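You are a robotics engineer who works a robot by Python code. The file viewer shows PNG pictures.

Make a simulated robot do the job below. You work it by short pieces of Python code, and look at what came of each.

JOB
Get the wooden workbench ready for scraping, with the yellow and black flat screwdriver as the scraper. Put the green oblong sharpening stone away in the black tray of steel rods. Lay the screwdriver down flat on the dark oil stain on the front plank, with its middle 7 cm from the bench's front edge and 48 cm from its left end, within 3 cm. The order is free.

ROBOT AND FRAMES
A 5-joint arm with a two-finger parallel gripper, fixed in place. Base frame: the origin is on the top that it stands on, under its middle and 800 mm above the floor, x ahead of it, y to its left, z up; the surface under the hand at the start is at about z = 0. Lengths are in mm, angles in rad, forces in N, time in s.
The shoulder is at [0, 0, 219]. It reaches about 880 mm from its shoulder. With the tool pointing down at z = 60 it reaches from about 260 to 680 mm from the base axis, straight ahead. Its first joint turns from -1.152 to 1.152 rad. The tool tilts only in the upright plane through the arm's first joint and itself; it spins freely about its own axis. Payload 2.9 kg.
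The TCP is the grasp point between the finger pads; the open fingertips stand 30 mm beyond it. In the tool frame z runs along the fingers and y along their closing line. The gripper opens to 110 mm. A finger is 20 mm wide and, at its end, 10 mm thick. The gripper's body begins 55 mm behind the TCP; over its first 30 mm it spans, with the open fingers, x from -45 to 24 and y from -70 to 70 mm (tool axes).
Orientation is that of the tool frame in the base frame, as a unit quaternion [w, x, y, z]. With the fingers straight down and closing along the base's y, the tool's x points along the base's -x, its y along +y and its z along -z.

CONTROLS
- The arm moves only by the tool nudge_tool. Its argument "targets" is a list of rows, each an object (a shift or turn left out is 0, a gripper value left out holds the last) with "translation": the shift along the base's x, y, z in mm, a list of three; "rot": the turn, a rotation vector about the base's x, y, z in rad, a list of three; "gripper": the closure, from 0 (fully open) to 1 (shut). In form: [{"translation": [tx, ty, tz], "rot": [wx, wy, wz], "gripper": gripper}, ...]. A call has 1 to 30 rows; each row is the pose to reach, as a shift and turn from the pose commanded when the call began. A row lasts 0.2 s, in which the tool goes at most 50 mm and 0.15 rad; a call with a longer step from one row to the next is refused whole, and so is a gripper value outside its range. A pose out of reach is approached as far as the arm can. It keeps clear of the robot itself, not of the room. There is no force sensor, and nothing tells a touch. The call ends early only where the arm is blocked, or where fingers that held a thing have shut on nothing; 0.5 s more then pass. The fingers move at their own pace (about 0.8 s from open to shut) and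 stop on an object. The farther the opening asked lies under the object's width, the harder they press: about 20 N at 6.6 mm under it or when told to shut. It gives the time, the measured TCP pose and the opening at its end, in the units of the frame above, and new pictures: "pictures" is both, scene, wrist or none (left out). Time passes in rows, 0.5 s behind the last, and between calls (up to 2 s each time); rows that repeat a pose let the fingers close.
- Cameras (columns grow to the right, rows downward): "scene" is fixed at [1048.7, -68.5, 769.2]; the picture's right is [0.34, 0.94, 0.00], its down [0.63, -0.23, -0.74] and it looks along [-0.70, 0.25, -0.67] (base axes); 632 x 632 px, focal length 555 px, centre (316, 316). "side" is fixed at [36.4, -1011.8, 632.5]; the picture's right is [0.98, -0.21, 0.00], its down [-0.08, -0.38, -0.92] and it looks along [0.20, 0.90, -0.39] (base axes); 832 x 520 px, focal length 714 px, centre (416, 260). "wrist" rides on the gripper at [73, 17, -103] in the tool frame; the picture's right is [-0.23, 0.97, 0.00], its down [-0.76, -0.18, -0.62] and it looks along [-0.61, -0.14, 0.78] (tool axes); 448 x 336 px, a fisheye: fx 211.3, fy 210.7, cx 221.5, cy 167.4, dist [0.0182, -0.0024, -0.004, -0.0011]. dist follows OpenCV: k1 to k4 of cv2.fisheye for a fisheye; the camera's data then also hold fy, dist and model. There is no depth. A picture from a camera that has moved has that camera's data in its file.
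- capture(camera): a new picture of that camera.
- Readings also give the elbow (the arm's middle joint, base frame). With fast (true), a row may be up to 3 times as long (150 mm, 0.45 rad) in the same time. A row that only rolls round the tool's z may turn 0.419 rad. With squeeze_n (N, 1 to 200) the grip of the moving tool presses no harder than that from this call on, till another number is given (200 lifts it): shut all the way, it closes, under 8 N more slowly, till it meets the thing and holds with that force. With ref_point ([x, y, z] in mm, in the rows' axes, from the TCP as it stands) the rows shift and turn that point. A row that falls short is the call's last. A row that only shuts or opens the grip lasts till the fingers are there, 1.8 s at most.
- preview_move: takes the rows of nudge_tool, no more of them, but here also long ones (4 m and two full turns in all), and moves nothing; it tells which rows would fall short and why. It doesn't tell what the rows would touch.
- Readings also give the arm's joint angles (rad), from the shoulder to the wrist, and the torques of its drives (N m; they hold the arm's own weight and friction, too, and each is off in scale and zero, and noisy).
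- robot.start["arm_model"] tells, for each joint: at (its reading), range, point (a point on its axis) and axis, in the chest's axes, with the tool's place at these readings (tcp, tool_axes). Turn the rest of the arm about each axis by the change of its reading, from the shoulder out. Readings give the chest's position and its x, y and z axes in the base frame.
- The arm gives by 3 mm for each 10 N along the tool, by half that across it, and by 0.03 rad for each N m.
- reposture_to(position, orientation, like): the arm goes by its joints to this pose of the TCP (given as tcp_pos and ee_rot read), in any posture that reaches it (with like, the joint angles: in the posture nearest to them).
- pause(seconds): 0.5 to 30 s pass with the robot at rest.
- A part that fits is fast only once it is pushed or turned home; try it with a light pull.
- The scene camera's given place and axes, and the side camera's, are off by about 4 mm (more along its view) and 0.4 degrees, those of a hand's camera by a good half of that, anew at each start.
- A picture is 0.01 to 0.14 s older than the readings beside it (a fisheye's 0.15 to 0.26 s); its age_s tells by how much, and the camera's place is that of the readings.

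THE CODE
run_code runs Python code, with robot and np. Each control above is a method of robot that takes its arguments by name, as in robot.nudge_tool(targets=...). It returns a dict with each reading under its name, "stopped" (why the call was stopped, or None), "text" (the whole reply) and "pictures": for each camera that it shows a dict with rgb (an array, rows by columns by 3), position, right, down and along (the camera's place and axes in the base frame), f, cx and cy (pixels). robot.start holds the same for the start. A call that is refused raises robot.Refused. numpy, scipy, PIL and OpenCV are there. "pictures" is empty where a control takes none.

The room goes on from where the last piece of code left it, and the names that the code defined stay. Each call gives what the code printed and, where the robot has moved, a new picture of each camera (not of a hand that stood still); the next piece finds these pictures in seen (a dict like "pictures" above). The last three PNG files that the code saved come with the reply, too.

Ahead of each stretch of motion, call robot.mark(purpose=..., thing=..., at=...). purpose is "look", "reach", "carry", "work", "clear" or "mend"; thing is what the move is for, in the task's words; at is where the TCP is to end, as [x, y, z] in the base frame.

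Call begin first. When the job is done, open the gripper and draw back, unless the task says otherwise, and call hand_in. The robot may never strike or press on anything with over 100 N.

Request:
begin()

```text
The code runs in /workdir/runs/start0.
time_s: 0.0
tcp_pos: [372.6, 251.3, 272.9]
ee_rot: [0.0, 0.001, 1.0, 0.0]
opening: 110.0
joint angles: [-0.593, 0.258, 0.0, 1.597, 0.0, 1.288, 0.593]
joint torques: [0.14, -9.37, 0.26, -5.44, -0.02, -0.01, -0.01]
elbow: [97.9, 64.0, 539.2]
chest position: [0.2, -0.4, 219.6]
chest axes: [[1.0, 0.0, 0.0], [0.0, 1.0, 0.0], [0.0, 0.0, 1.0]]
at 0 s; pictures: scene, wrist, side
```

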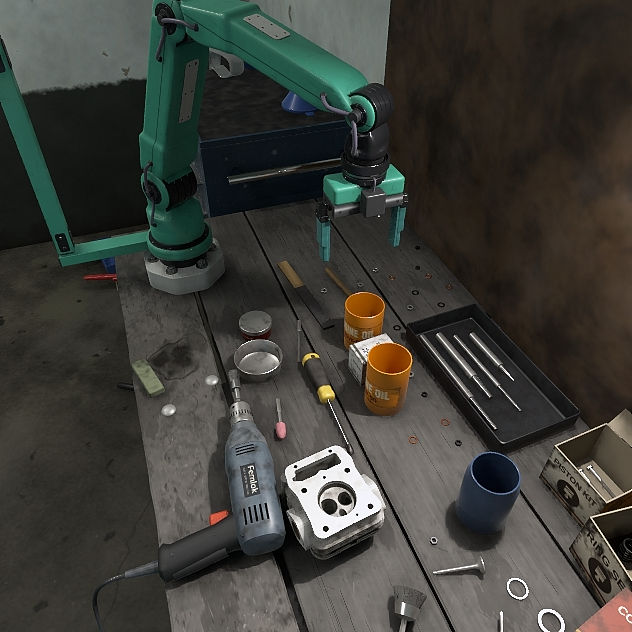

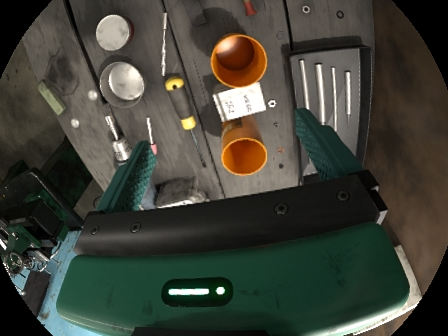

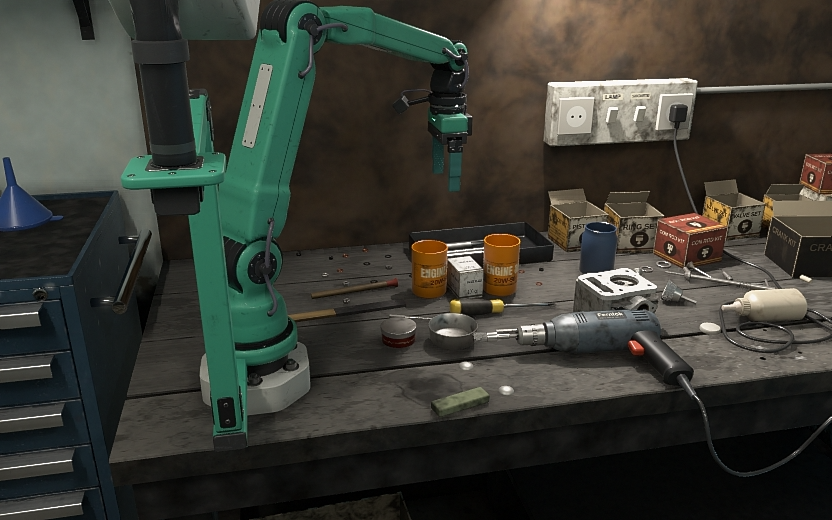

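```python
import cv2, json
from PIL import Image
s=robot.start
for k,v in s.items():
    if k not in('pictures',): print(k,v)
for c,p in s['pictures'].items():
    print(c,{k:(v if k!='rgb' else v.shape) for k,v in p.items()})
def crop(p,box,sc,name):
    im=Image.fromarray(p['rgb'] if isinstance(p,dict) else p).crop(box)
    im=im.resize((im.width*sc,im.height*sc),Image.BICUBIC); im.save(name)
P0=s['pictures']
crop(P0['scene'],(100,280,380,480),4,'a.png')
crop(P0['side'],(350,270,600,440),5,'b.png')
crop(P0['wrist'],(0,0,448,230),3,'c.png')
```

```text
stopped None
text time_s: 0.0
tcp_pos: [372.6, 251.3, 272.9]
ee_rot: [0.0, 0.001, 1.0, 0.0]
opening: 110.0
joint angles: [-0.593, 0.258, 0.0, 1.597, 0.0, 1.288, 0.593]
joint torques: [0.14, -9.37, 0.26, -5.44, -0.02, -0.01, -0.01]
elbow: [97.9, 64.0, 539.2]
chest position: [0.2, -0.4, 219.6]
chest axes: [[1.0, 0.0, 0.0], [0.0, 1.0, 0.0], [0.0, 0.0, 1.0]]
time_s 0.0
tcp_pos [372.6, 251.3, 272.9]
ee_rot [0.0, 0.001, 1.0, 0.0]
opening 110.0
joint angles [-0.593, 0.258, 0.0, 1.597, 0.0, 1.288, 0.593]
joint torques [0.14, -9.37, 0.26, -5.44, -0.02, -0.01, -0.01]
elbow [97.9, 64.0, 539.2]
chest position [0.2, -0.4, 219.6]
chest axes [[1.0, 0.0, 0.0], [0.0, 1.0, 0.0], [0.0, 0.0, 1.0]]
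arm_model {'at': [-0.59376, 0.25761, 0.0, 1.59628, 0.0, 1.28788, 0.59376], 'range': [[-1.11701, 1.11701], [-1.46608, 2.05949], [0.0, 0.0], [0.03491, 2.56563], [0.0, 0.0], [-1.8675, 2.16421], [-3.00197, 3.00197]], 'point': [[0.0, 0.0, -119.0], [0.0, 0.0, 0.0], [21.5, 14.5, 98.6], [95.1, 64.2, 321.4], [188.4, 127.2, 318.9], [372.4, 251.4, 254.4], [372.4, 251.4, 188.4]], 'axis': [[0.0, 0.0, -1.0], [-0.5595, 0.8288, 0.0], [0.0, 0.0, 0.0], [-0.5595, 0.8288, 0.0], [0.0, 0.0, 0.0], [-0.5595, 0.8288, 0.0], [0.0, 0.0, -1.0]], 'slides': [False, False, False, False, False, False, False], 'tcp': [372.4, 251.4, 53.4], 'tool_axes': [[-1.0, 0.0, 0.0], [0.0, 1.0, 0.0], [0.0, 0.0, -1.0]]}
scene {'position': array([1048.7,  -68.5,  769.2]), 'right': array([0.3373, 0.9414, 0.    ]), 'down': array([ 0.6296, -0.2256, -0.7435]), 'along': array([-0.6999,  0.2508, -0.6687]), 'f': 554.7, 'cx': 316.0, 'cy': 316.0, 'age_s': 0.095, 'rgb': (632, 632, 3)}
wrist {'position': array([299.3, 267.6, 375.9]), 'right': array([2.256e-01, 9.742e-01, 5.000e-04]), 'down': array([ 0.7617, -0.1767,  0.6234]), 'along': array([ 0.6074, -0.1403, -0.782 ]), 'f': 211.3, 'cx': 221.5, 'cy': 167.4, 'fy': 210.7, 'dist': array([ 0.0182, -0.0024, -0.004 , -0.0011]), 'model': 'fisheye', 'age_s': 0.243, 'rgb': (336, 448, 3)}
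side {'position': array([   36.4, -1011.8,   632.5]), 'right': array([ 0.9768, -0.2142,  0.    ]), 'down': array([-0.0835, -0.3809, -0.9209]), 'along': array([ 0.1973,  0.8995, -0.3899]), 'f': 714.3, 'cx': 416.0, 'cy': 260.0, 'age_s': 0.128, 'rgb': (520, 832, 3)}
at 0 s; pictures: a.png, b.png, c.png
```

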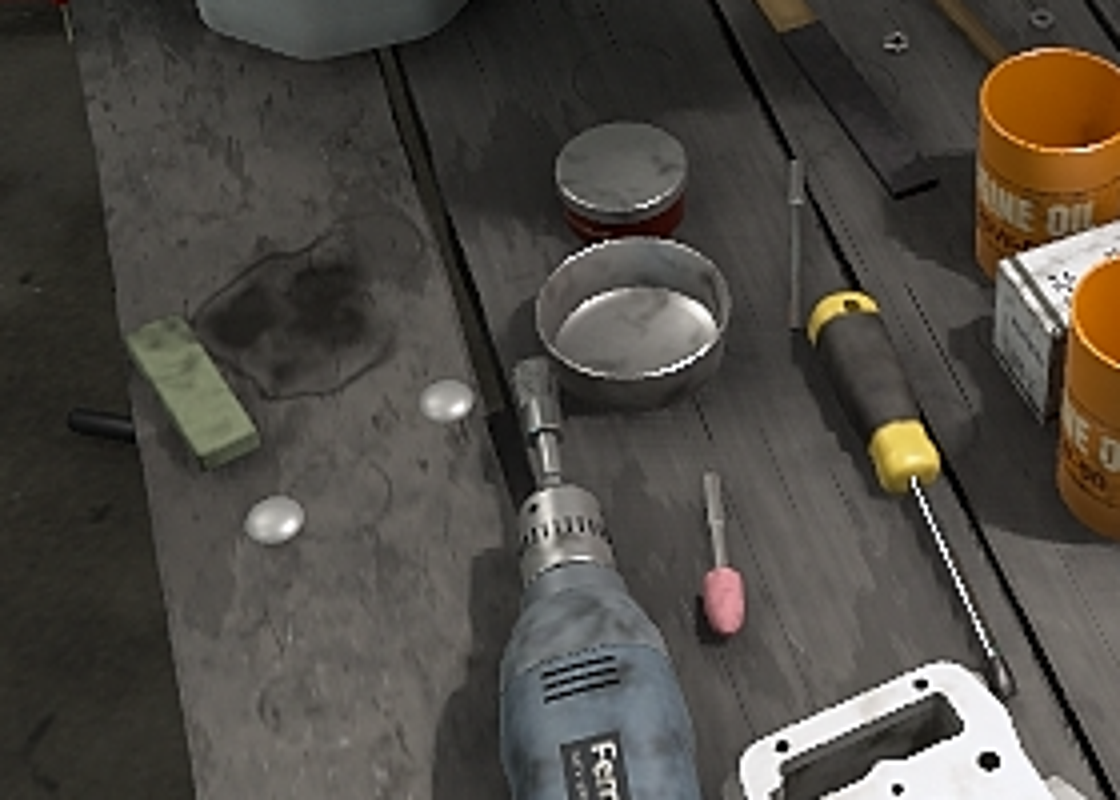

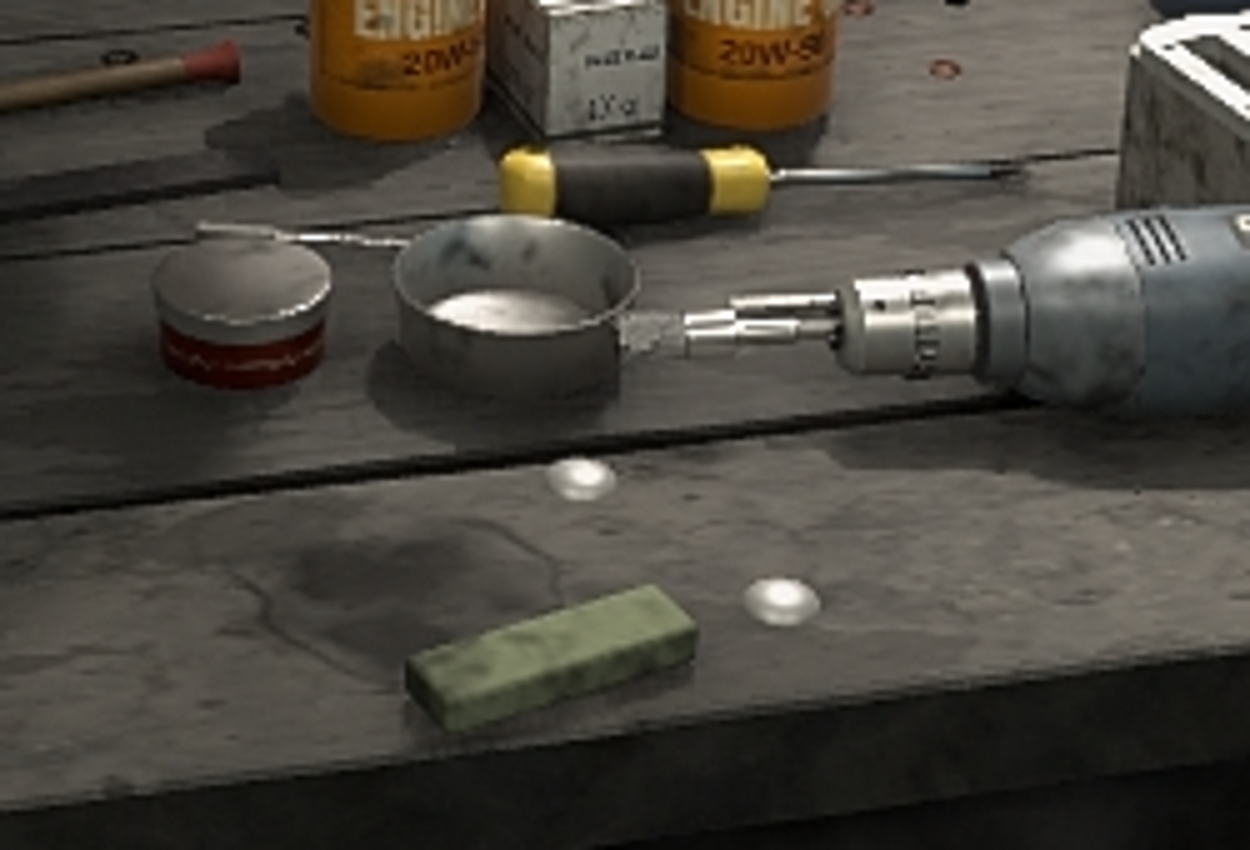

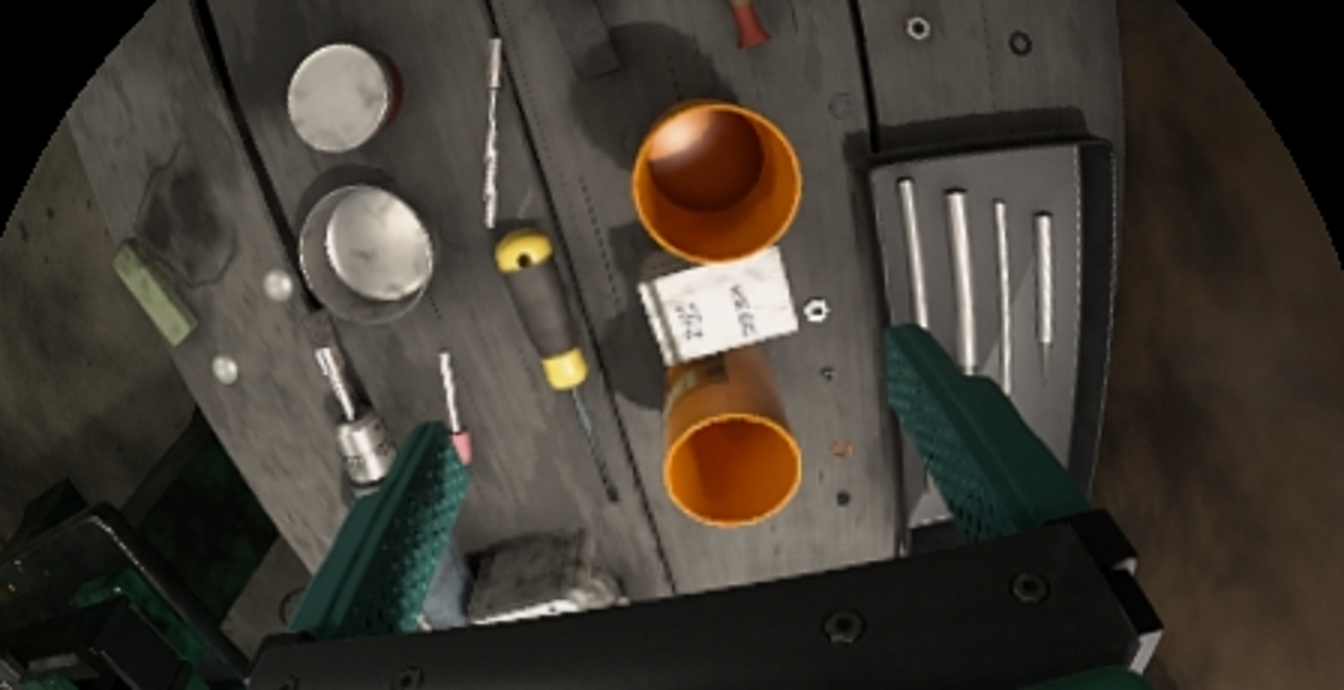

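```python
def ray(p,u,v):
    if p.get('model')=='fisheye':
        K=np.array([[p['f'],0,p['cx']],[0,p['fy'],p['cy']],[0,0,1.]])
        xd=(u-p['cx'])/p['f']; yd=(v-p['cy'])/p['fy']; td=np.hypot(xd,yd); k=p['dist']; t=td
        for _ in range(30):
            t=td/(1+k[0]*t**2+k[1]*t**4+k[2]*t**6+k[3]*t**8)
        d=np.array([np.sin(t)*xd/td,np.sin(t)*yd/td,np.cos(t)])
    else:
        d=np.array([(u-p['cx'])/p['f'],(v-p['cy'])/p['f'],1])
    w=d[0]*np.array(p['right'])+d[1]*np.array(p['down'])+d[2]*np.array(p['along'])
    return np.array(p['position'],float),w/np.linalg.norm(w)
def onz(p,u,v,z=0):
    o,d=ray(p,u,v); return o+d*(z-o[2])/d[2]
def proj(p,X):
    r=np.array(X,float)-np.array(p['position']); x,y,z=r@p['right'],r@p['down'],r@p['along']
    if p.get('model')=='fisheye':
        t=np.arctan2(np.hypot(x,y),z); k=p['dist']; td=t*(1+k[0]*t**2+k[1]*t**4+k[2]*t**6+k[3]*t**8)
        n=np.hypot(x,y); return np.array([p['cx']+p['f']*td*x/n,p['cy']+p['fy']*td*y/n])
    return np.array([p['cx']+p['f']*x/z,p['cy']+p['f']*y/z])
def tri(*obs):
    A=np.zeros((3,3));b=np.zeros(3); rs=[]
    for p,u,v in obs:
        o,d=ray(p,u,v); M=np.eye(3)-np.outer(d,d); A+=M;b+=M@o; rs.append((o,M))
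    X=np.linalg.solve(A,b); return X.round(1),[round(float(np.linalg.norm(M@(X-o))),1) for o,M in rs]
np.set_printoptions(suppress=True,precision=3)
from PIL import ImageDraw
def zoom(p,box,sc,name,gamma=1.0,pts=(),grid=20):
    a=p['rgb'] if isinstance(p,dict) else p
    a=(255*(a/255.)**gamma).astype(np.uint8)
    im=Image.fromarray(a).crop(box); im=im.resize((im.width*sc,im.height*sc),Image.BICUBIC)
    d=ImageDraw.Draw(im)
    if grid:
        for x in range(-(-box[0]//grid)*grid,box[2],grid):
            X=(x-box[0]+.5)*sc; d.line([X,0,X,8],fill=(255,255,0)); d.text((X+2,8),str(x),fill=(255,255,0))
        for y in range(-(-box[1]//grid)*grid,box[3],grid):
            Y=(y-box[1]+.5)*sc; d.line([0,Y,8,Y],fill=(255,255,0)); d.text((10,Y-4),str(y),fill=(255,255,0))
    for X in pts:
        u,v=proj(p,X) if len(X)==3 else X
        U=(u-box[0]+.5)*sc;V=(v-box[1]+.5)*sc
        d.ellipse([U-2,V-2,U+2,V+2],fill=(255,0,0))
    im.save(name)
zoom(P0['side'],(80,230,330,520),4,'a.png',0.6)
zoom(P0['scene'],(80,180,380,380),4,'b.png',0.6)
zoom(P0['scene'],(390,290,600,470),5,'c.png',0.6)
```

```text
at 0 s; pictures: a.png, b.png, c.png
```

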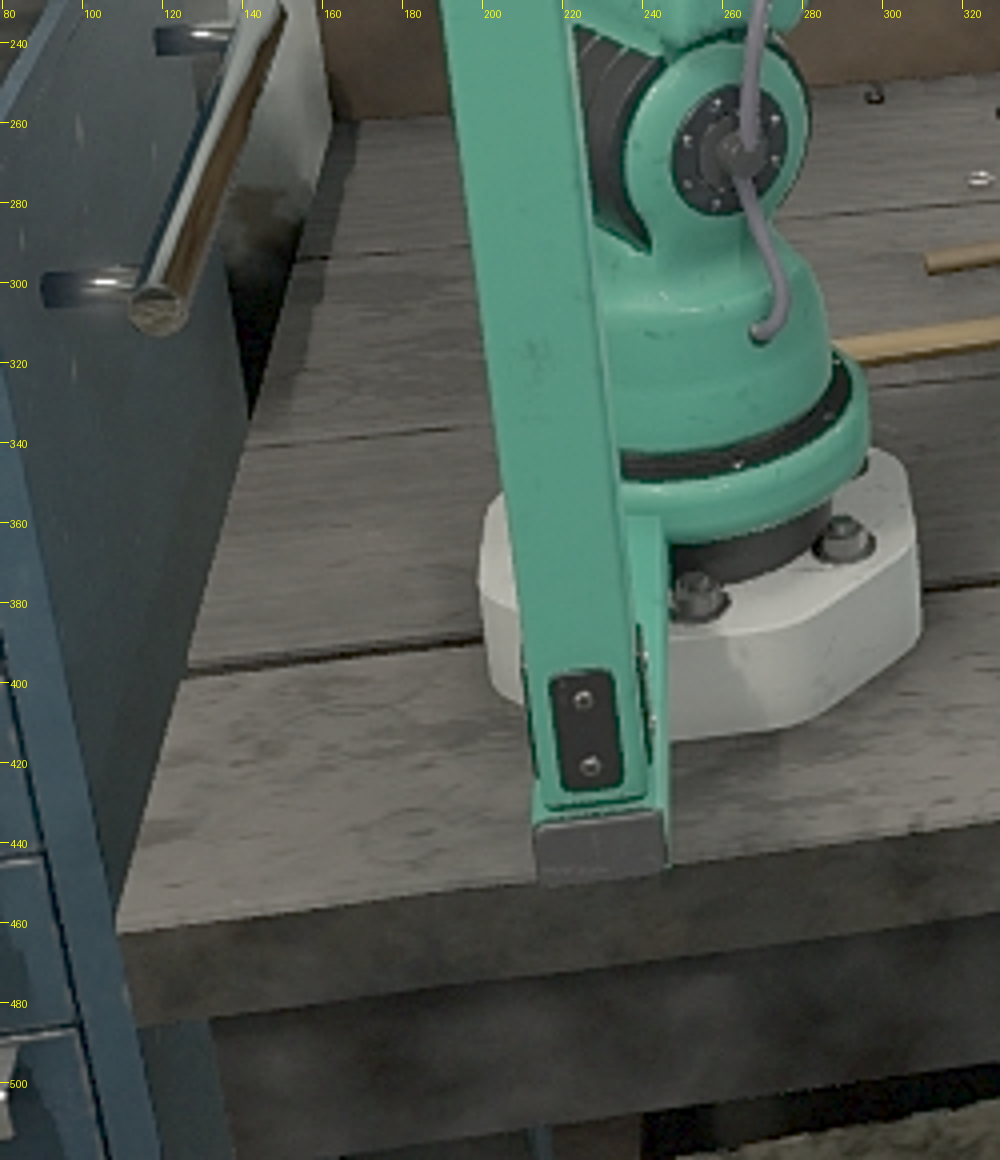

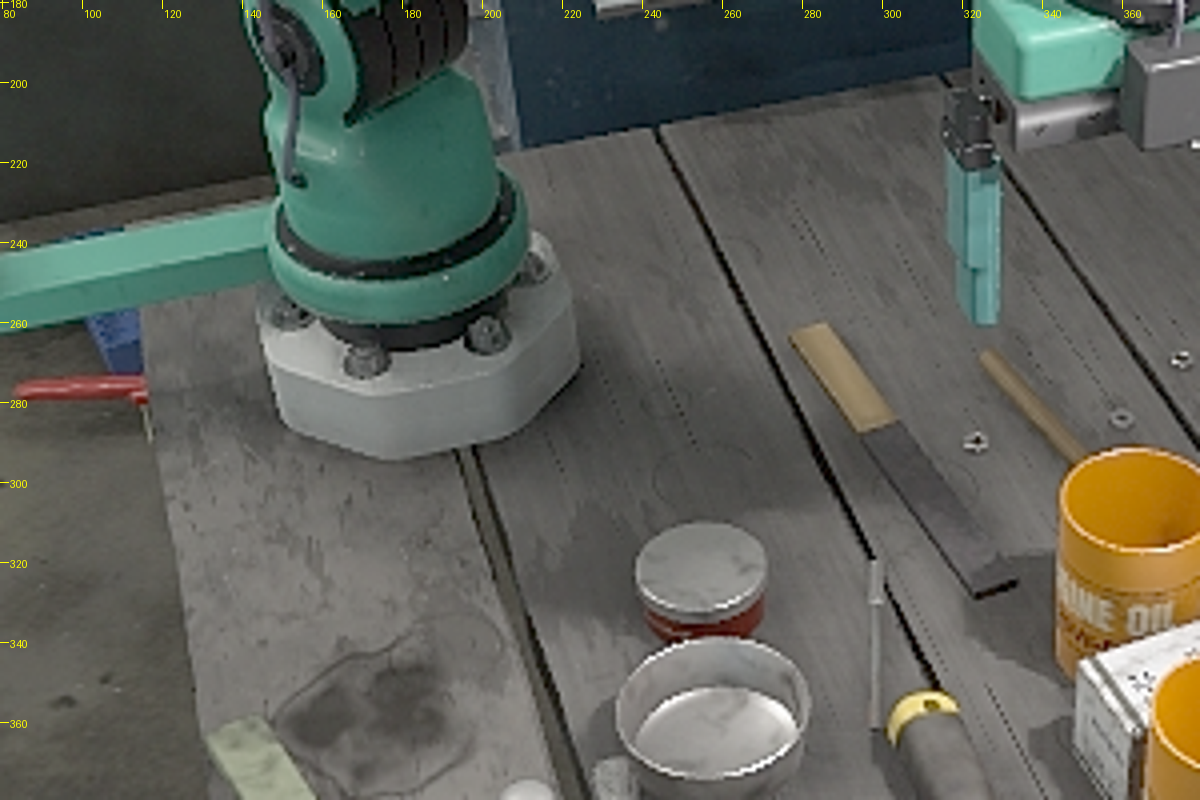

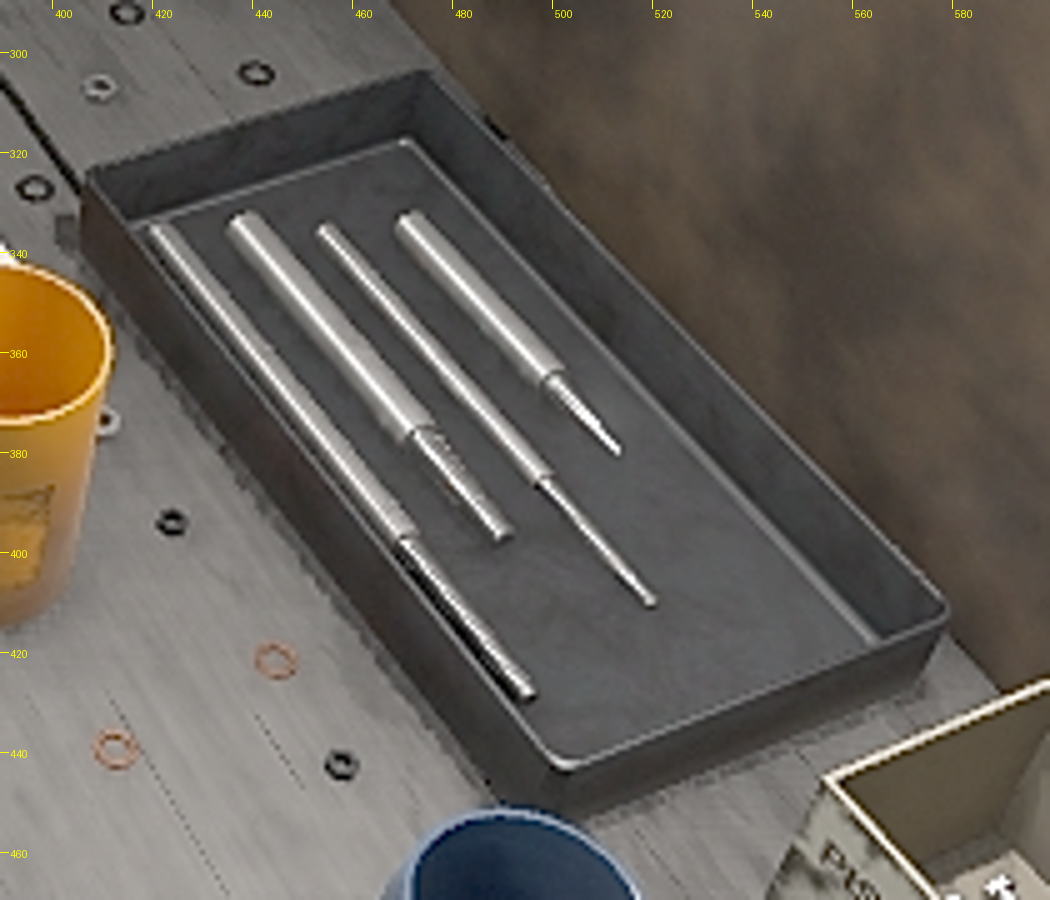

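```python
sc_,sd_,wr_=P0['scene'],P0['side'],P0['wrist']
def zp(box,sc,X,Y): return (box[0]+X/sc-.5,box[1]+Y/sc-.5)
print('side left end')
for XY in [(118,930),(182,682),(245,448),(296,260),(333,122)]:
    print(onz(sd_,*zp((80,230),4,*XY)))
print('side front edge')
for XY in [(120,933),(530,882),(990,823)]: print(onz(sd_,*zp((80,230),4,*XY)))
for XY in [(0,810),(620,730),(1245,647)]: print(onz(sd_,*zp((350,270),5,*XY)))
print('scene left end')
for XY in [(500,156),(657,126),(940,76)]: print(onz(sc_,*zp((80,180),4,*XY)))
print('scene front')
for XY in [(141,330),(165,510),(200,710)]: print(onz(sc_,*zp((80,180),4,*XY)))
for XY in [(147,480),(198,790)]: print(onz(sc_,*zp((100,280),4,*XY)))
A=lambda X,Y:(sc_,)+zp((100,280),4,X,Y)
B=lambda X,Y:(sd_,)+zp((350,270),5,X,Y)
C=lambda X,Y:(wr_,)+zp((0,0),3,X,Y)
print('bolts',tri(A(447,400),B(581,479),C(278,284)),tri(A(275,520),B(782,601),C(226,370)))
print('stain',onz(*A(295,320)),onz(*B(400,590)),onz(*C(186,215)))
print('stone corners',tri(A(126,335),B(447,697)),tri(A(180,313),B(406,657)),tri(A(258,431),B(652,584)),tri(A(204,457),B(698,623)))
print('sd butt',tri(A(840,300),B(500,182),C(521,233)))
print('sd neck',tri(A(913,478),B(772,177),C(572,388)))
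print('sd tip',tri(A(1008,692),B(1022,168),C(613,498)))
zoom(sd_,(390,200,600,330),6,'a.png',0.7)
zoom(sd_,(415,370,525,430),10,'b.png',0.8,grid=10)
zoom(sc_,(120,345,190,420),12,'c.png',0.8,grid=10)
```

```text
side left end
[-202.987 -152.181    0.   ]
[-204.235   -0.377    0.   ]
[-204.64   187.564    0.   ]
[-204.876  385.797    0.   ]
[-205.338  570.574    0.   ]
side front edge
[-202.053 -153.991    0.   ]
[ -67.094 -155.63     0.   ]
[  92.998 -156.533    0.   ]
[ 125.75 -154.68    0.  ]
[ 312.544 -155.429    0.   ]
[ 515.11  -155.047    0.   ]
scene left end
[-207.101   76.219    0.   ]
[-208.642  180.468    0.   ]
[-206.465  376.947    0.   ]
scene front
[ -91.022 -157.228    0.   ]
[  77.774 -158.588    0.   ]
[ 233.671 -156.076   -0.   ]
[ 344.725 -155.429    0.   ]
[ 510.642 -153.813    0.   ]
bolts (array([342.8, -16.9,  -0.7]), [3.4, 2.8, 3.4]) (array([ 385.9, -101.2,   -1.2]), [4.1, 3.7, 4.2])
stain [268.577 -78.189   0.   ] [265.603 -67.562   0.   ] [268.626 -63.924   0.   ]
stone corners (array([ 262.2, -151.9,   14.1]), [3.2, 3.2]) (array([ 255.4, -126.8,   12.8]), [2.9, 2.9]) (array([ 340.5, -102.8,   11.8]), [2.8, 2.8]) (array([ 347.8, -127.3,   12.2]), [3.0, 3.0])
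sd butt (array([362.6, 166.7,  20.2]), [2.2, 2.2, 3.0])
sd neck (array([470.2, 163.2,  13.8]), [2.4, 1.9, 3.5])
sd tip (array([574.9, 163.4,   3. ]), [3.0, 3.0, 0.3])
at 0 s; pictures: a.png, b.png, c.png
```

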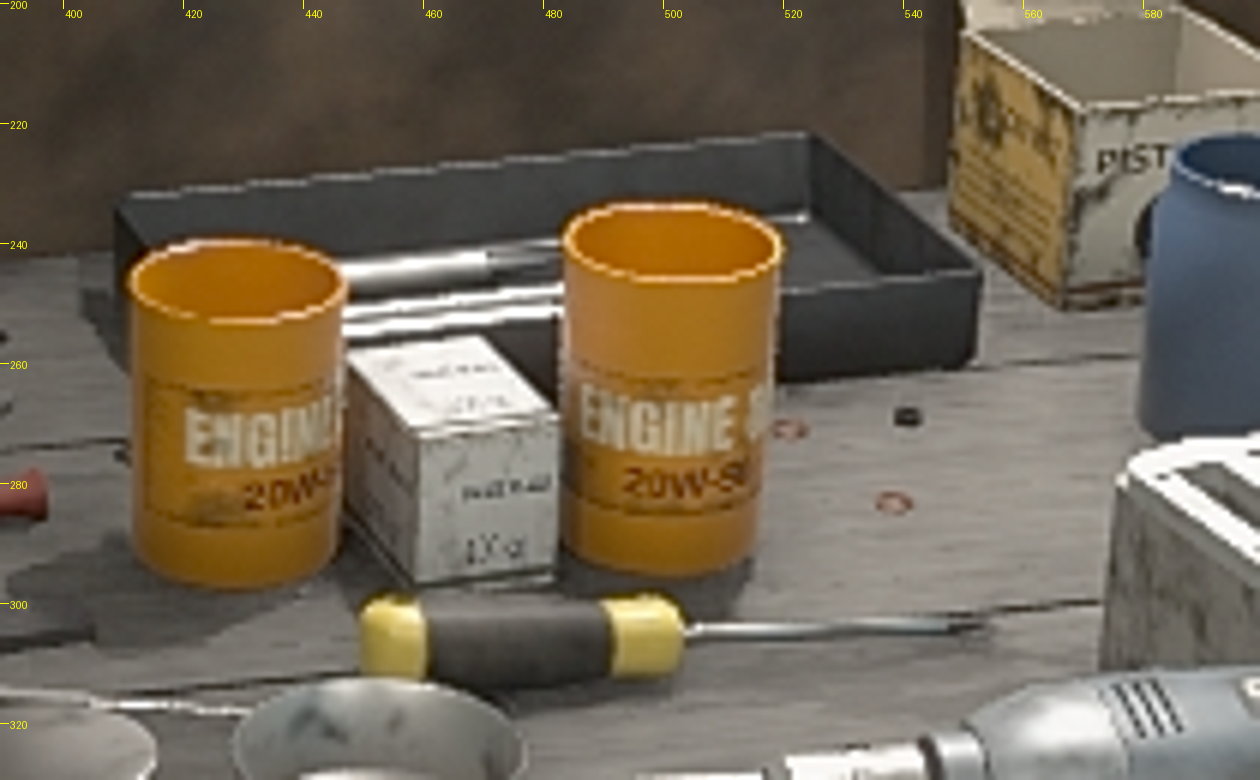

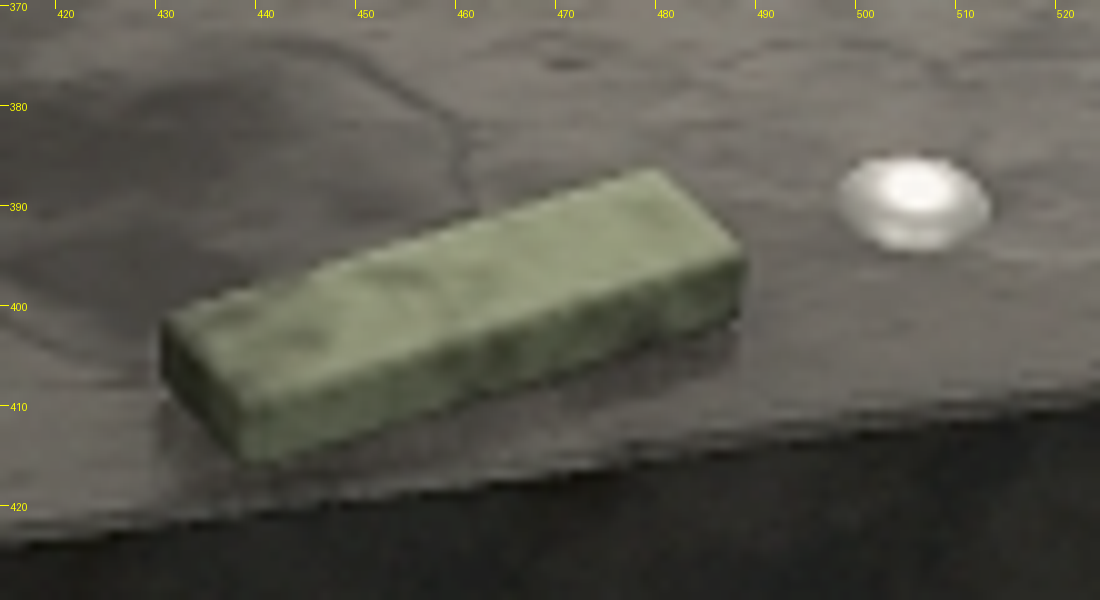

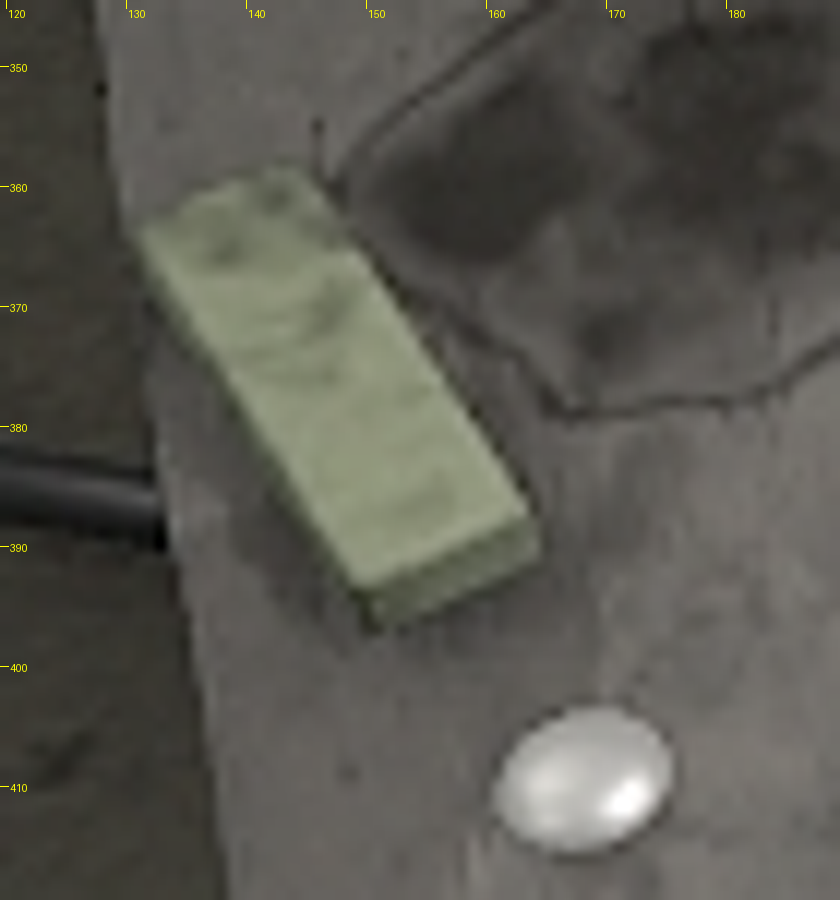

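```python
T=lambda X,Y:(sc_,)+zp((390,290),5,X,Y)
S=lambda X,Y:(sd_,)+zp((390,200),6,X,Y)
print('rim',tri(T(425,70),S(120,197),C(1112,142)),tri(T(948,610),S(812,133)),tri(T(565,767),S(980,270)),tri(T(86,175),C(870,168)))
print('washers',tri(T(341,765),S(907,416),C(843,498)),tri(T(275,661),S(790,429),C(842,450)),tri(T(115,749),S(893,503)))
print('floor corner',tri(T(405,141),C(1078,146)))
for n,a,b,c in [('r1',(157,228),(528,694),(905,180)),('r2',(240,217),(505,535),(956,192)),('r3',(325,229),(653,603),(1000,202)),('r4',(407,217),(620,454),(1044,214))]:
    print(n,onz(*T(*a),8),onz(*T(*b),6),tri(T(*a),C(*c)))
print('cans',tri(S(238,281),C(717,182),(sc_,364.5,305)),tri(S(673,241),C(733,470),(sc_,389.5,358)))
def ortho(p,x0,x1,y0,y1,z,s=3,gamma=.7,grid=50):
    xs=np.arange(x0,x1,1/s); ys=np.arange(y1,y0,-1/s)
    X,Y=np.meshgrid(xs,ys); R=np.stack([X,Y,np.full_like(X,z)],-1)-np.array(p['position'])
    x,y,zz=R@p['right'],R@p['down'],R@p['along']
    if p.get('model')=='fisheye':
        n=np.hypot(x,y); t=np.arctan2(n,zz); k=p['dist']; td=t*(1+k[0]*t**2+k[1]*t**4+k[2]*t**6+k[3]*t**8)
        u=p['cx']+p['f']*td*x/n; v=p['cy']+p['fy']*td*y/n
    else: u=p['cx']+p['f']*x/zz; v=p['cy']+p['f']*y/zz
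    a=cv2.remap(p['rgb'],u.astype(np.float32),v.astype(np.float32),cv2.INTER_CUBIC)
    im=Image.fromarray((255*(a/255.)**gamma).astype(np.uint8)); d=ImageDraw.Draw(im)
    for gx in range(-(-x0//grid)*grid,x1,grid):
        for gy in range(-(-y0//grid)*grid,y1,grid):
            U=(gx-x0)*s;V=(y1-gy)*s
            d.line([U-4,V,U+4,V],fill=(0,255,255)); d.line([U,V-4,U,V+4],fill=(0,255,255)); d.text((U+3,V+3),f'{gx},{gy}',fill=(0,255,255))
    return im
ortho(sc_,300,700,330,600,4).save('a.png')
ortho(sc_,120,620,-180,250,10,s=2).save('b.png')
ortho(wr_,120,700,-180,600,10,s=1.5).save('c.png')
cur=np.array(s['tcp_pos'])
for tgt in [(248,-90,33),(240,-88,33),(520,480,36),(480,480,36),(480,480,120)]:
    print(tgt,robot.preview_move(targets=[{'translation':list(np.array(tgt)-cur)}])['text'])
```

```text
rim (array([357.7, 518. ,  40.3]), [0.5, 1.4, 1.2]) (array([650.3, 539. ,  36.1]), [1.5, 1.5]) (array([659.9, 384.4,  35.2]), [1.7, 1.7]) (array([365.9, 362.6,  38. ]), [0.3, 0.3])
washers (array([615.4, 335.5,   0.6]), [1.9, 2.6, 1.3]) (array([570.4, 336.9,  -0.5]), [1.5, 2.3, 1.2]) (array([583.4, 270. ,  -2.1]), [1.8, 1.8])
floor corner (array([366.1, 510.7,  11.1]), [0.3, 0.3])
r1 [375.063 393.132   8.   ] [616.869 405.77    6.   ] (array([380.1, 389.5,  13.7]), [0.1, 0.1])
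r2 [380.554 427.105   8.   ] [554.948 436.838   6.   ] (array([389.6, 419.8,  18.2]), [0.5, 0.5])
r3 [397.963 455.359   8.   ] [598.377 468.173   6.   ] (array([400.3, 452.9,  10.6]), [0.5, 0.5])
r4 [402.916 489.516   8.   ] [536.295 497.499   6.   ] (array([409.2, 483.1,  15. ]), [1.0, 1.0])
cans (array([348. , 278.3,  99.6]), [1.8, 1.1, 1.2]) (array([493. , 259.1, 108.5]), [1.8, 0.5, 1.7])
(248, -90, 33) every row is in reach
(240, -88, 33) every row is in reach
(520, 480, 36) would fall short: row 1 (row 1: the arm is stretched; short by 35.0 mm and 0.0 rad; no clear posture reaches the last pose from here; it does with the tool turned by [0.367, -0.367, 0.0] rad about the base axes)
(480, 480, 36) every row is in reach
(480, 480, 120) every row is in reach
at 0 s; pictures: scene, wrist, side, a.png, b.png, c.png
```

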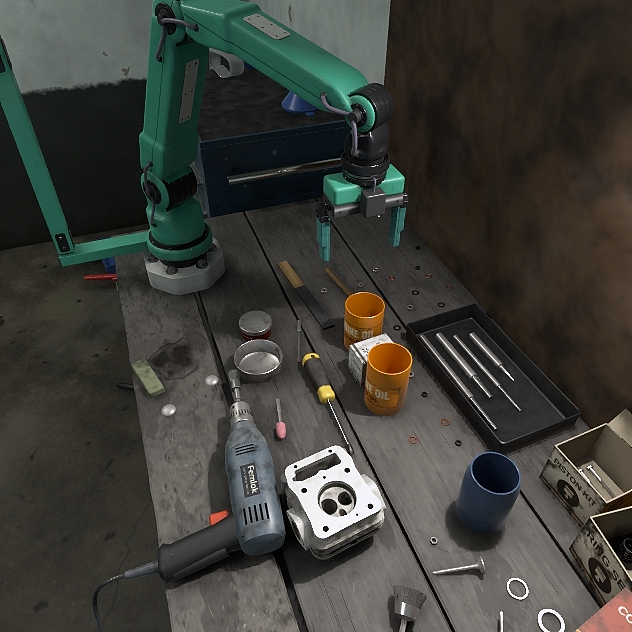

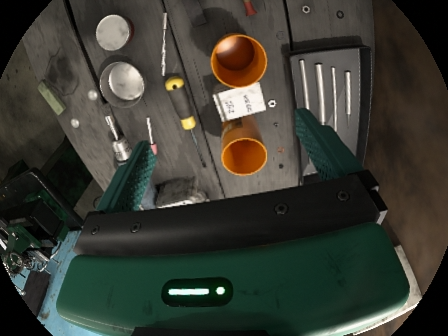

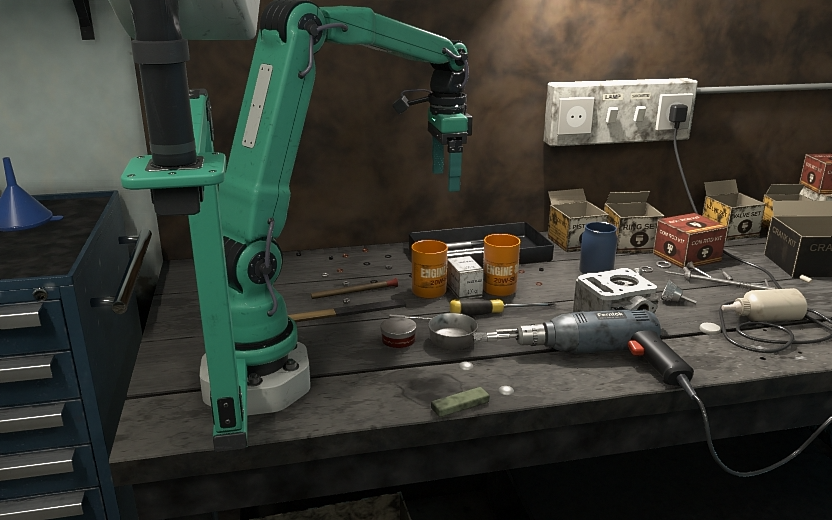

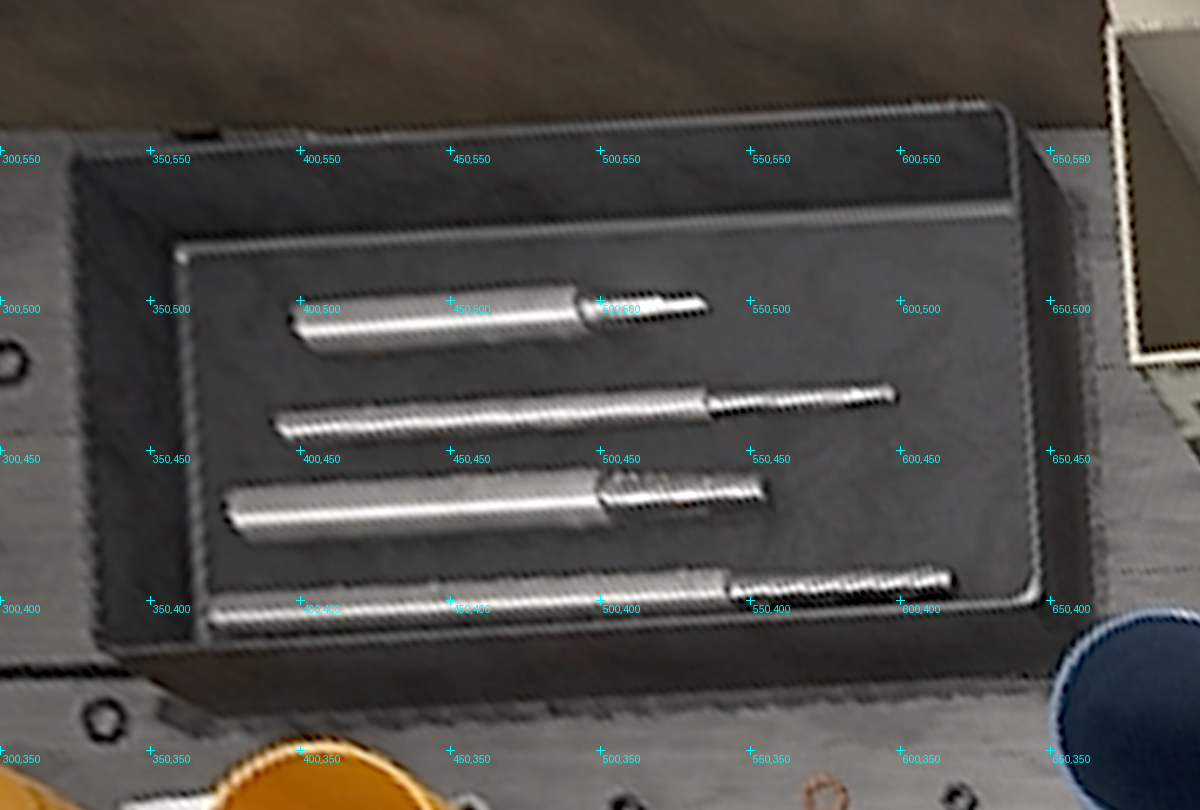

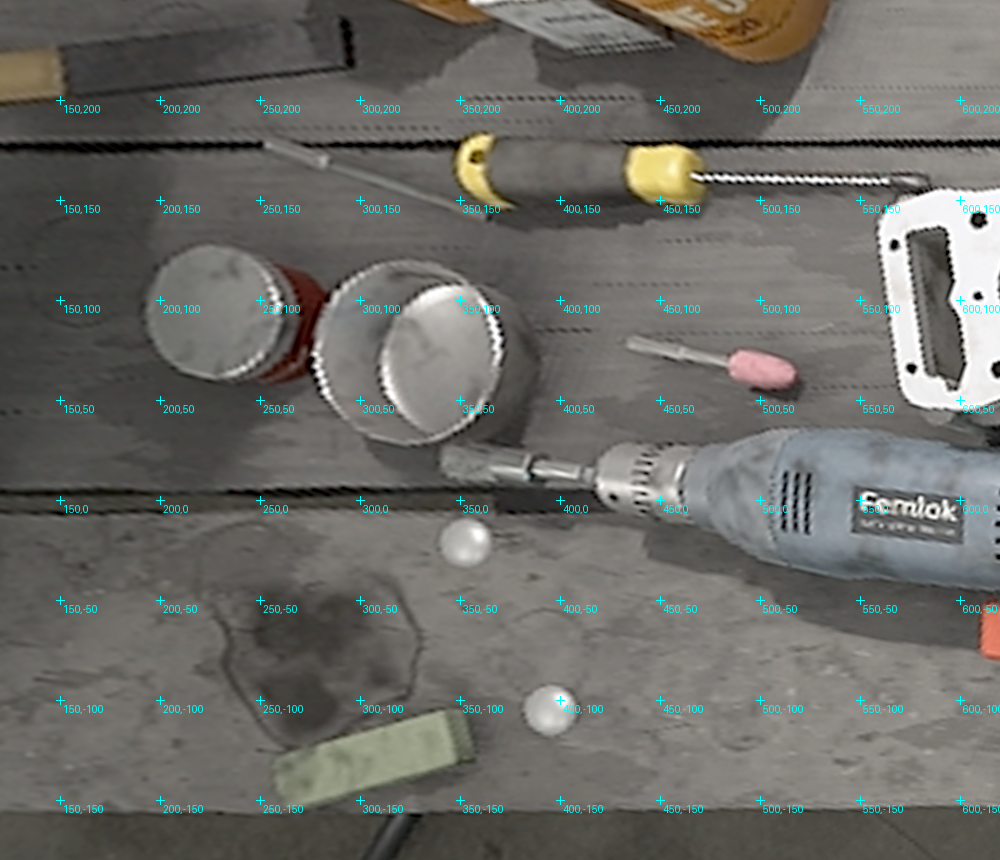

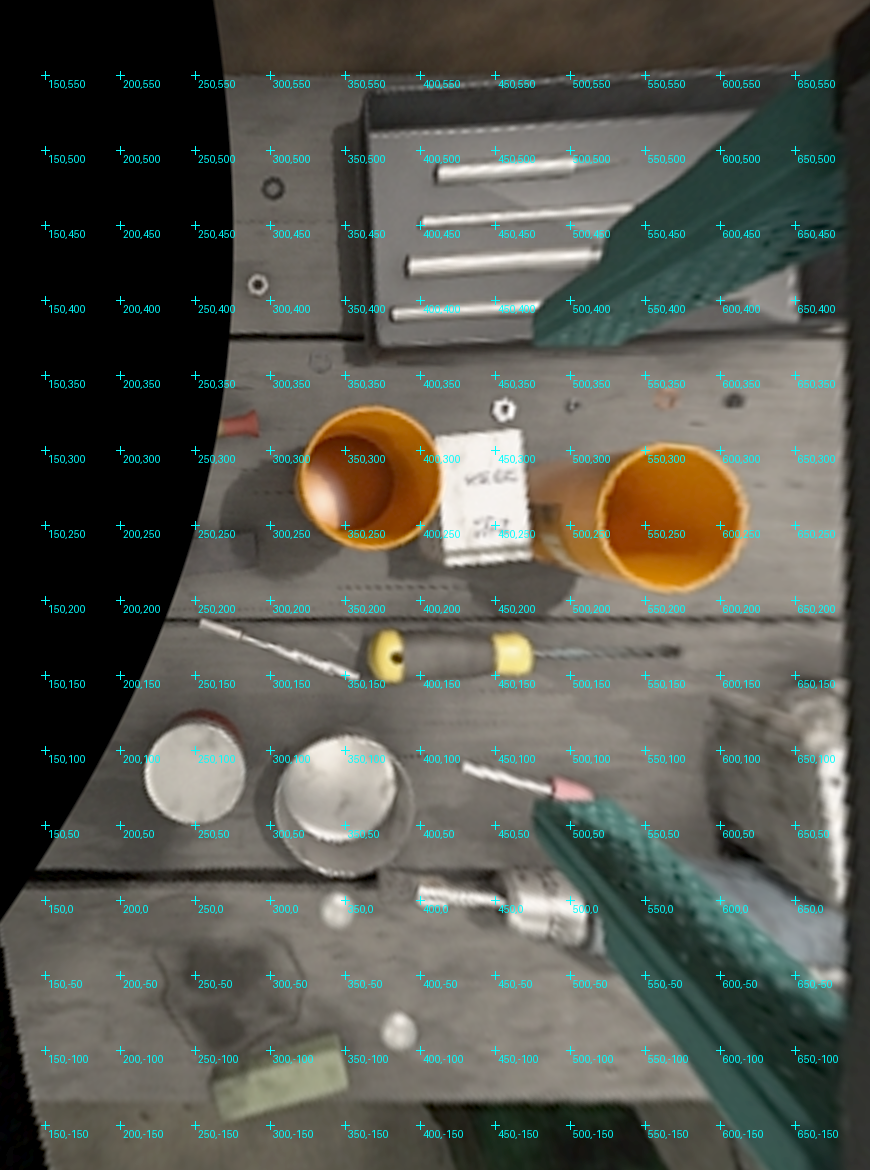

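```python
from scipy.interpolate import CubicSpline, PchipInterpolator
cmd={'p':np.array([372.5,251.3,272.7]),'yaw':0.0,'g':0.0}
def G(w): return 1-w/110
def plan(wps,yaw=None,g=None,vmax=42,nmin=3,yaw_span=(0,1),g_span=(0,1)):
    pts=np.array([cmd['p']]+[np.array(w,float) for w in wps])
    d=np.r_[0,np.cumsum(np.maximum(np.linalg.norm(np.diff(pts,axis=0),axis=1),1e-3))]
    f=PchipInterpolator(d,pts,axis=0)
    dd=np.linspace(0,d[-1],600); Q=f(dd); L=np.r_[0,np.cumsum(np.linalg.norm(np.diff(Q,axis=0),axis=1))]
    dy=0 if yaw is None else yaw-cmd['yaw']; g=cmd['g'] if g is None else g
    for n in range(nmin,31):
        t=np.linspace(0,1,400); v=np.minimum(1,np.minimum(t,1-t)/.3); v=np.sin(v*np.pi/2)+1e-3
        S_=np.cumsum(v); S_=(S_-S_[0])/(S_[-1]-S_[0]); s_=np.interp(np.arange(n+1)/n,t,S_)
        Pp=f(np.interp(s_*L[-1],L,dd))
        Y=dy*np.clip((s_-yaw_span[0])/(yaw_span[1]-yaw_span[0]),0,1)
        Gs=cmd['g']+(g-cmd['g'])*np.clip((s_-g_span[0])/(g_span[1]-g_span[0]),0,1)
        if np.linalg.norm(np.diff(Pp,axis=0),axis=1).max()<=vmax and np.abs(np.diff(Y)).max()<=.14: break
    rows=[{'translation':[float(x) for x in Pp[i]-cmd['p']],'rot':[0,0,float(Y[i])],'gripper':float(Gs[i])} for i in range(1,n+1)]
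    return rows
def run(rows,**kw):
    r=robot.nudge_tool(targets=rows,**kw)
    cmd['p']=cmd['p']+np.array(rows[-1].get('translation',[0,0,0])); cmd['yaw']+=rows[-1].get('rot',[0,0,0])[2]; cmd['g']=rows[-1].get('gripper',cmd['g'])
    print(r['text']); print('stopped',r['stopped'],'cmd',cmd); return r
rows=plan([(301,-124,85)],yaw=np.radians(16),g=G(58),g_span=(.2,.9))
print(len(rows),robot.preview_move(targets=rows)['text'])
robot.mark(purpose='reach',thing='green oblong sharpening stone',at=[301,-124,32])
r=run(rows)
```

```text
13 every row is in reach
time_s: 3.1
tcp_pos: [299.7, -121.0, 83.8]
ee_rot: [0.0, -0.139, 0.99, 0.001]
opening: 58.1
joint angles: [0.386, 0.22, 0.0, 2.299, 0.0, 0.623, -0.665]
joint torques: [0.59, -6.75, 0.25, -4.04, -0.04, -0.1, -0.01]
elbow: [91.5, -37.4, 544.3]
joints allow a turn about the tool's z of: [3.665, -2.269]
chest position: [0.2, -0.4, 219.6]
chest axes: [[1.0, 0.0, 0.0], [0.0, 1.0, 0.0], [0.0, 0.0, 1.0]]
stopped None cmd {'p': array([ 301., -124.,   85.]), 'yaw': 0.2792526803190927, 'g': 0.4727272727272728}
at 3 s; pictures: scene, wrist, side
```

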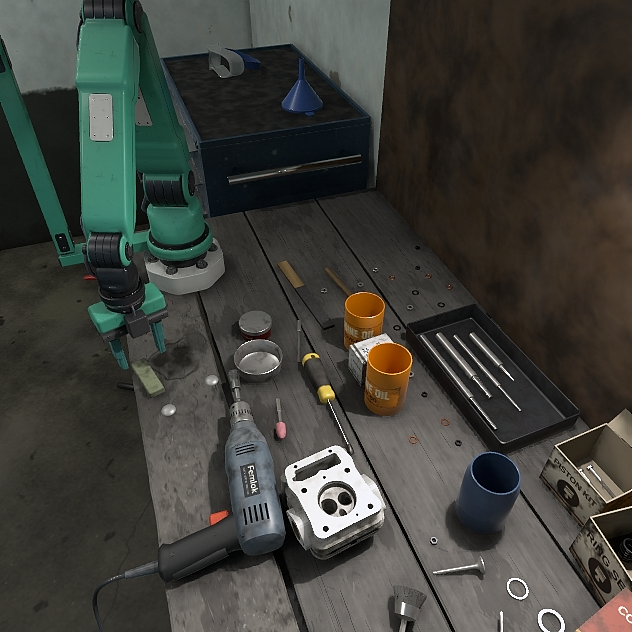

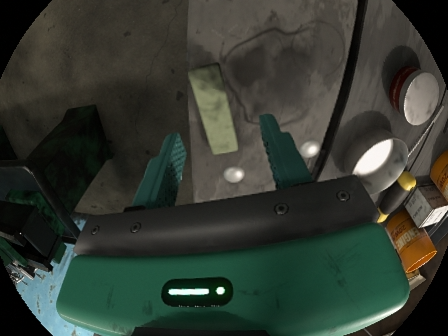

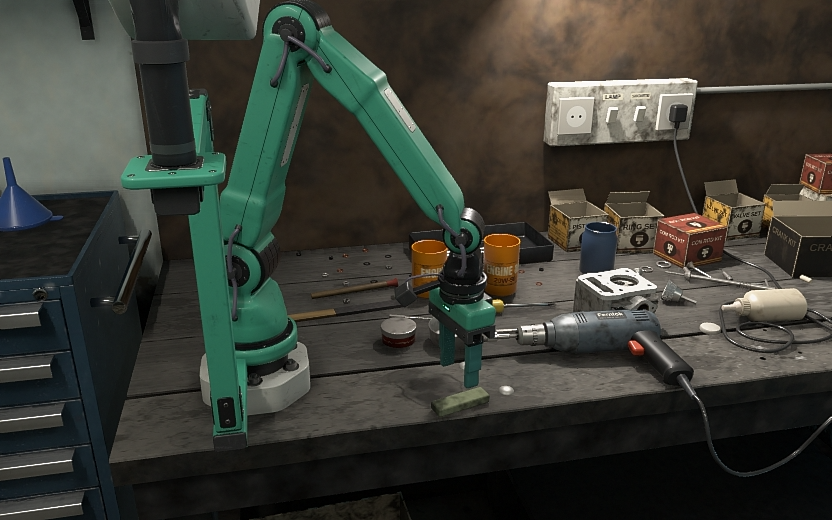

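```python
P1=dict(seen); w1=P1['wrist']
print({k:v for k,v in w1.items() if k!='rgb'})
zoom(w1,(140,40,330,200),6,'a.png',0.8,grid=10)
ortho(w1,200,420,-180,10,12,s=4,grid=20).save('b.png')
zoom(P1['side'],(380,250,540,430),6,'c.png',0.7,grid=10)
r=robot.capture(camera='scene'); print(r['text'])
```

```text
{'position': array([ 225.3, -126. ,  187.8]), 'right': array([-0.05 ,  0.999, -0.   ]), 'down': array([0.783, 0.04 , 0.621]), 'along': array([ 0.621,  0.031, -0.784]), 'f': 211.3, 'cx': 221.5, 'cy': 167.4, 'fy': 210.7, 'dist': array([ 0.018, -0.002, -0.004, -0.001]), 'model': 'fisheye', 'age_s': 0.251}
taken
at 3 s; pictures: a.png, b.png, c.png
```

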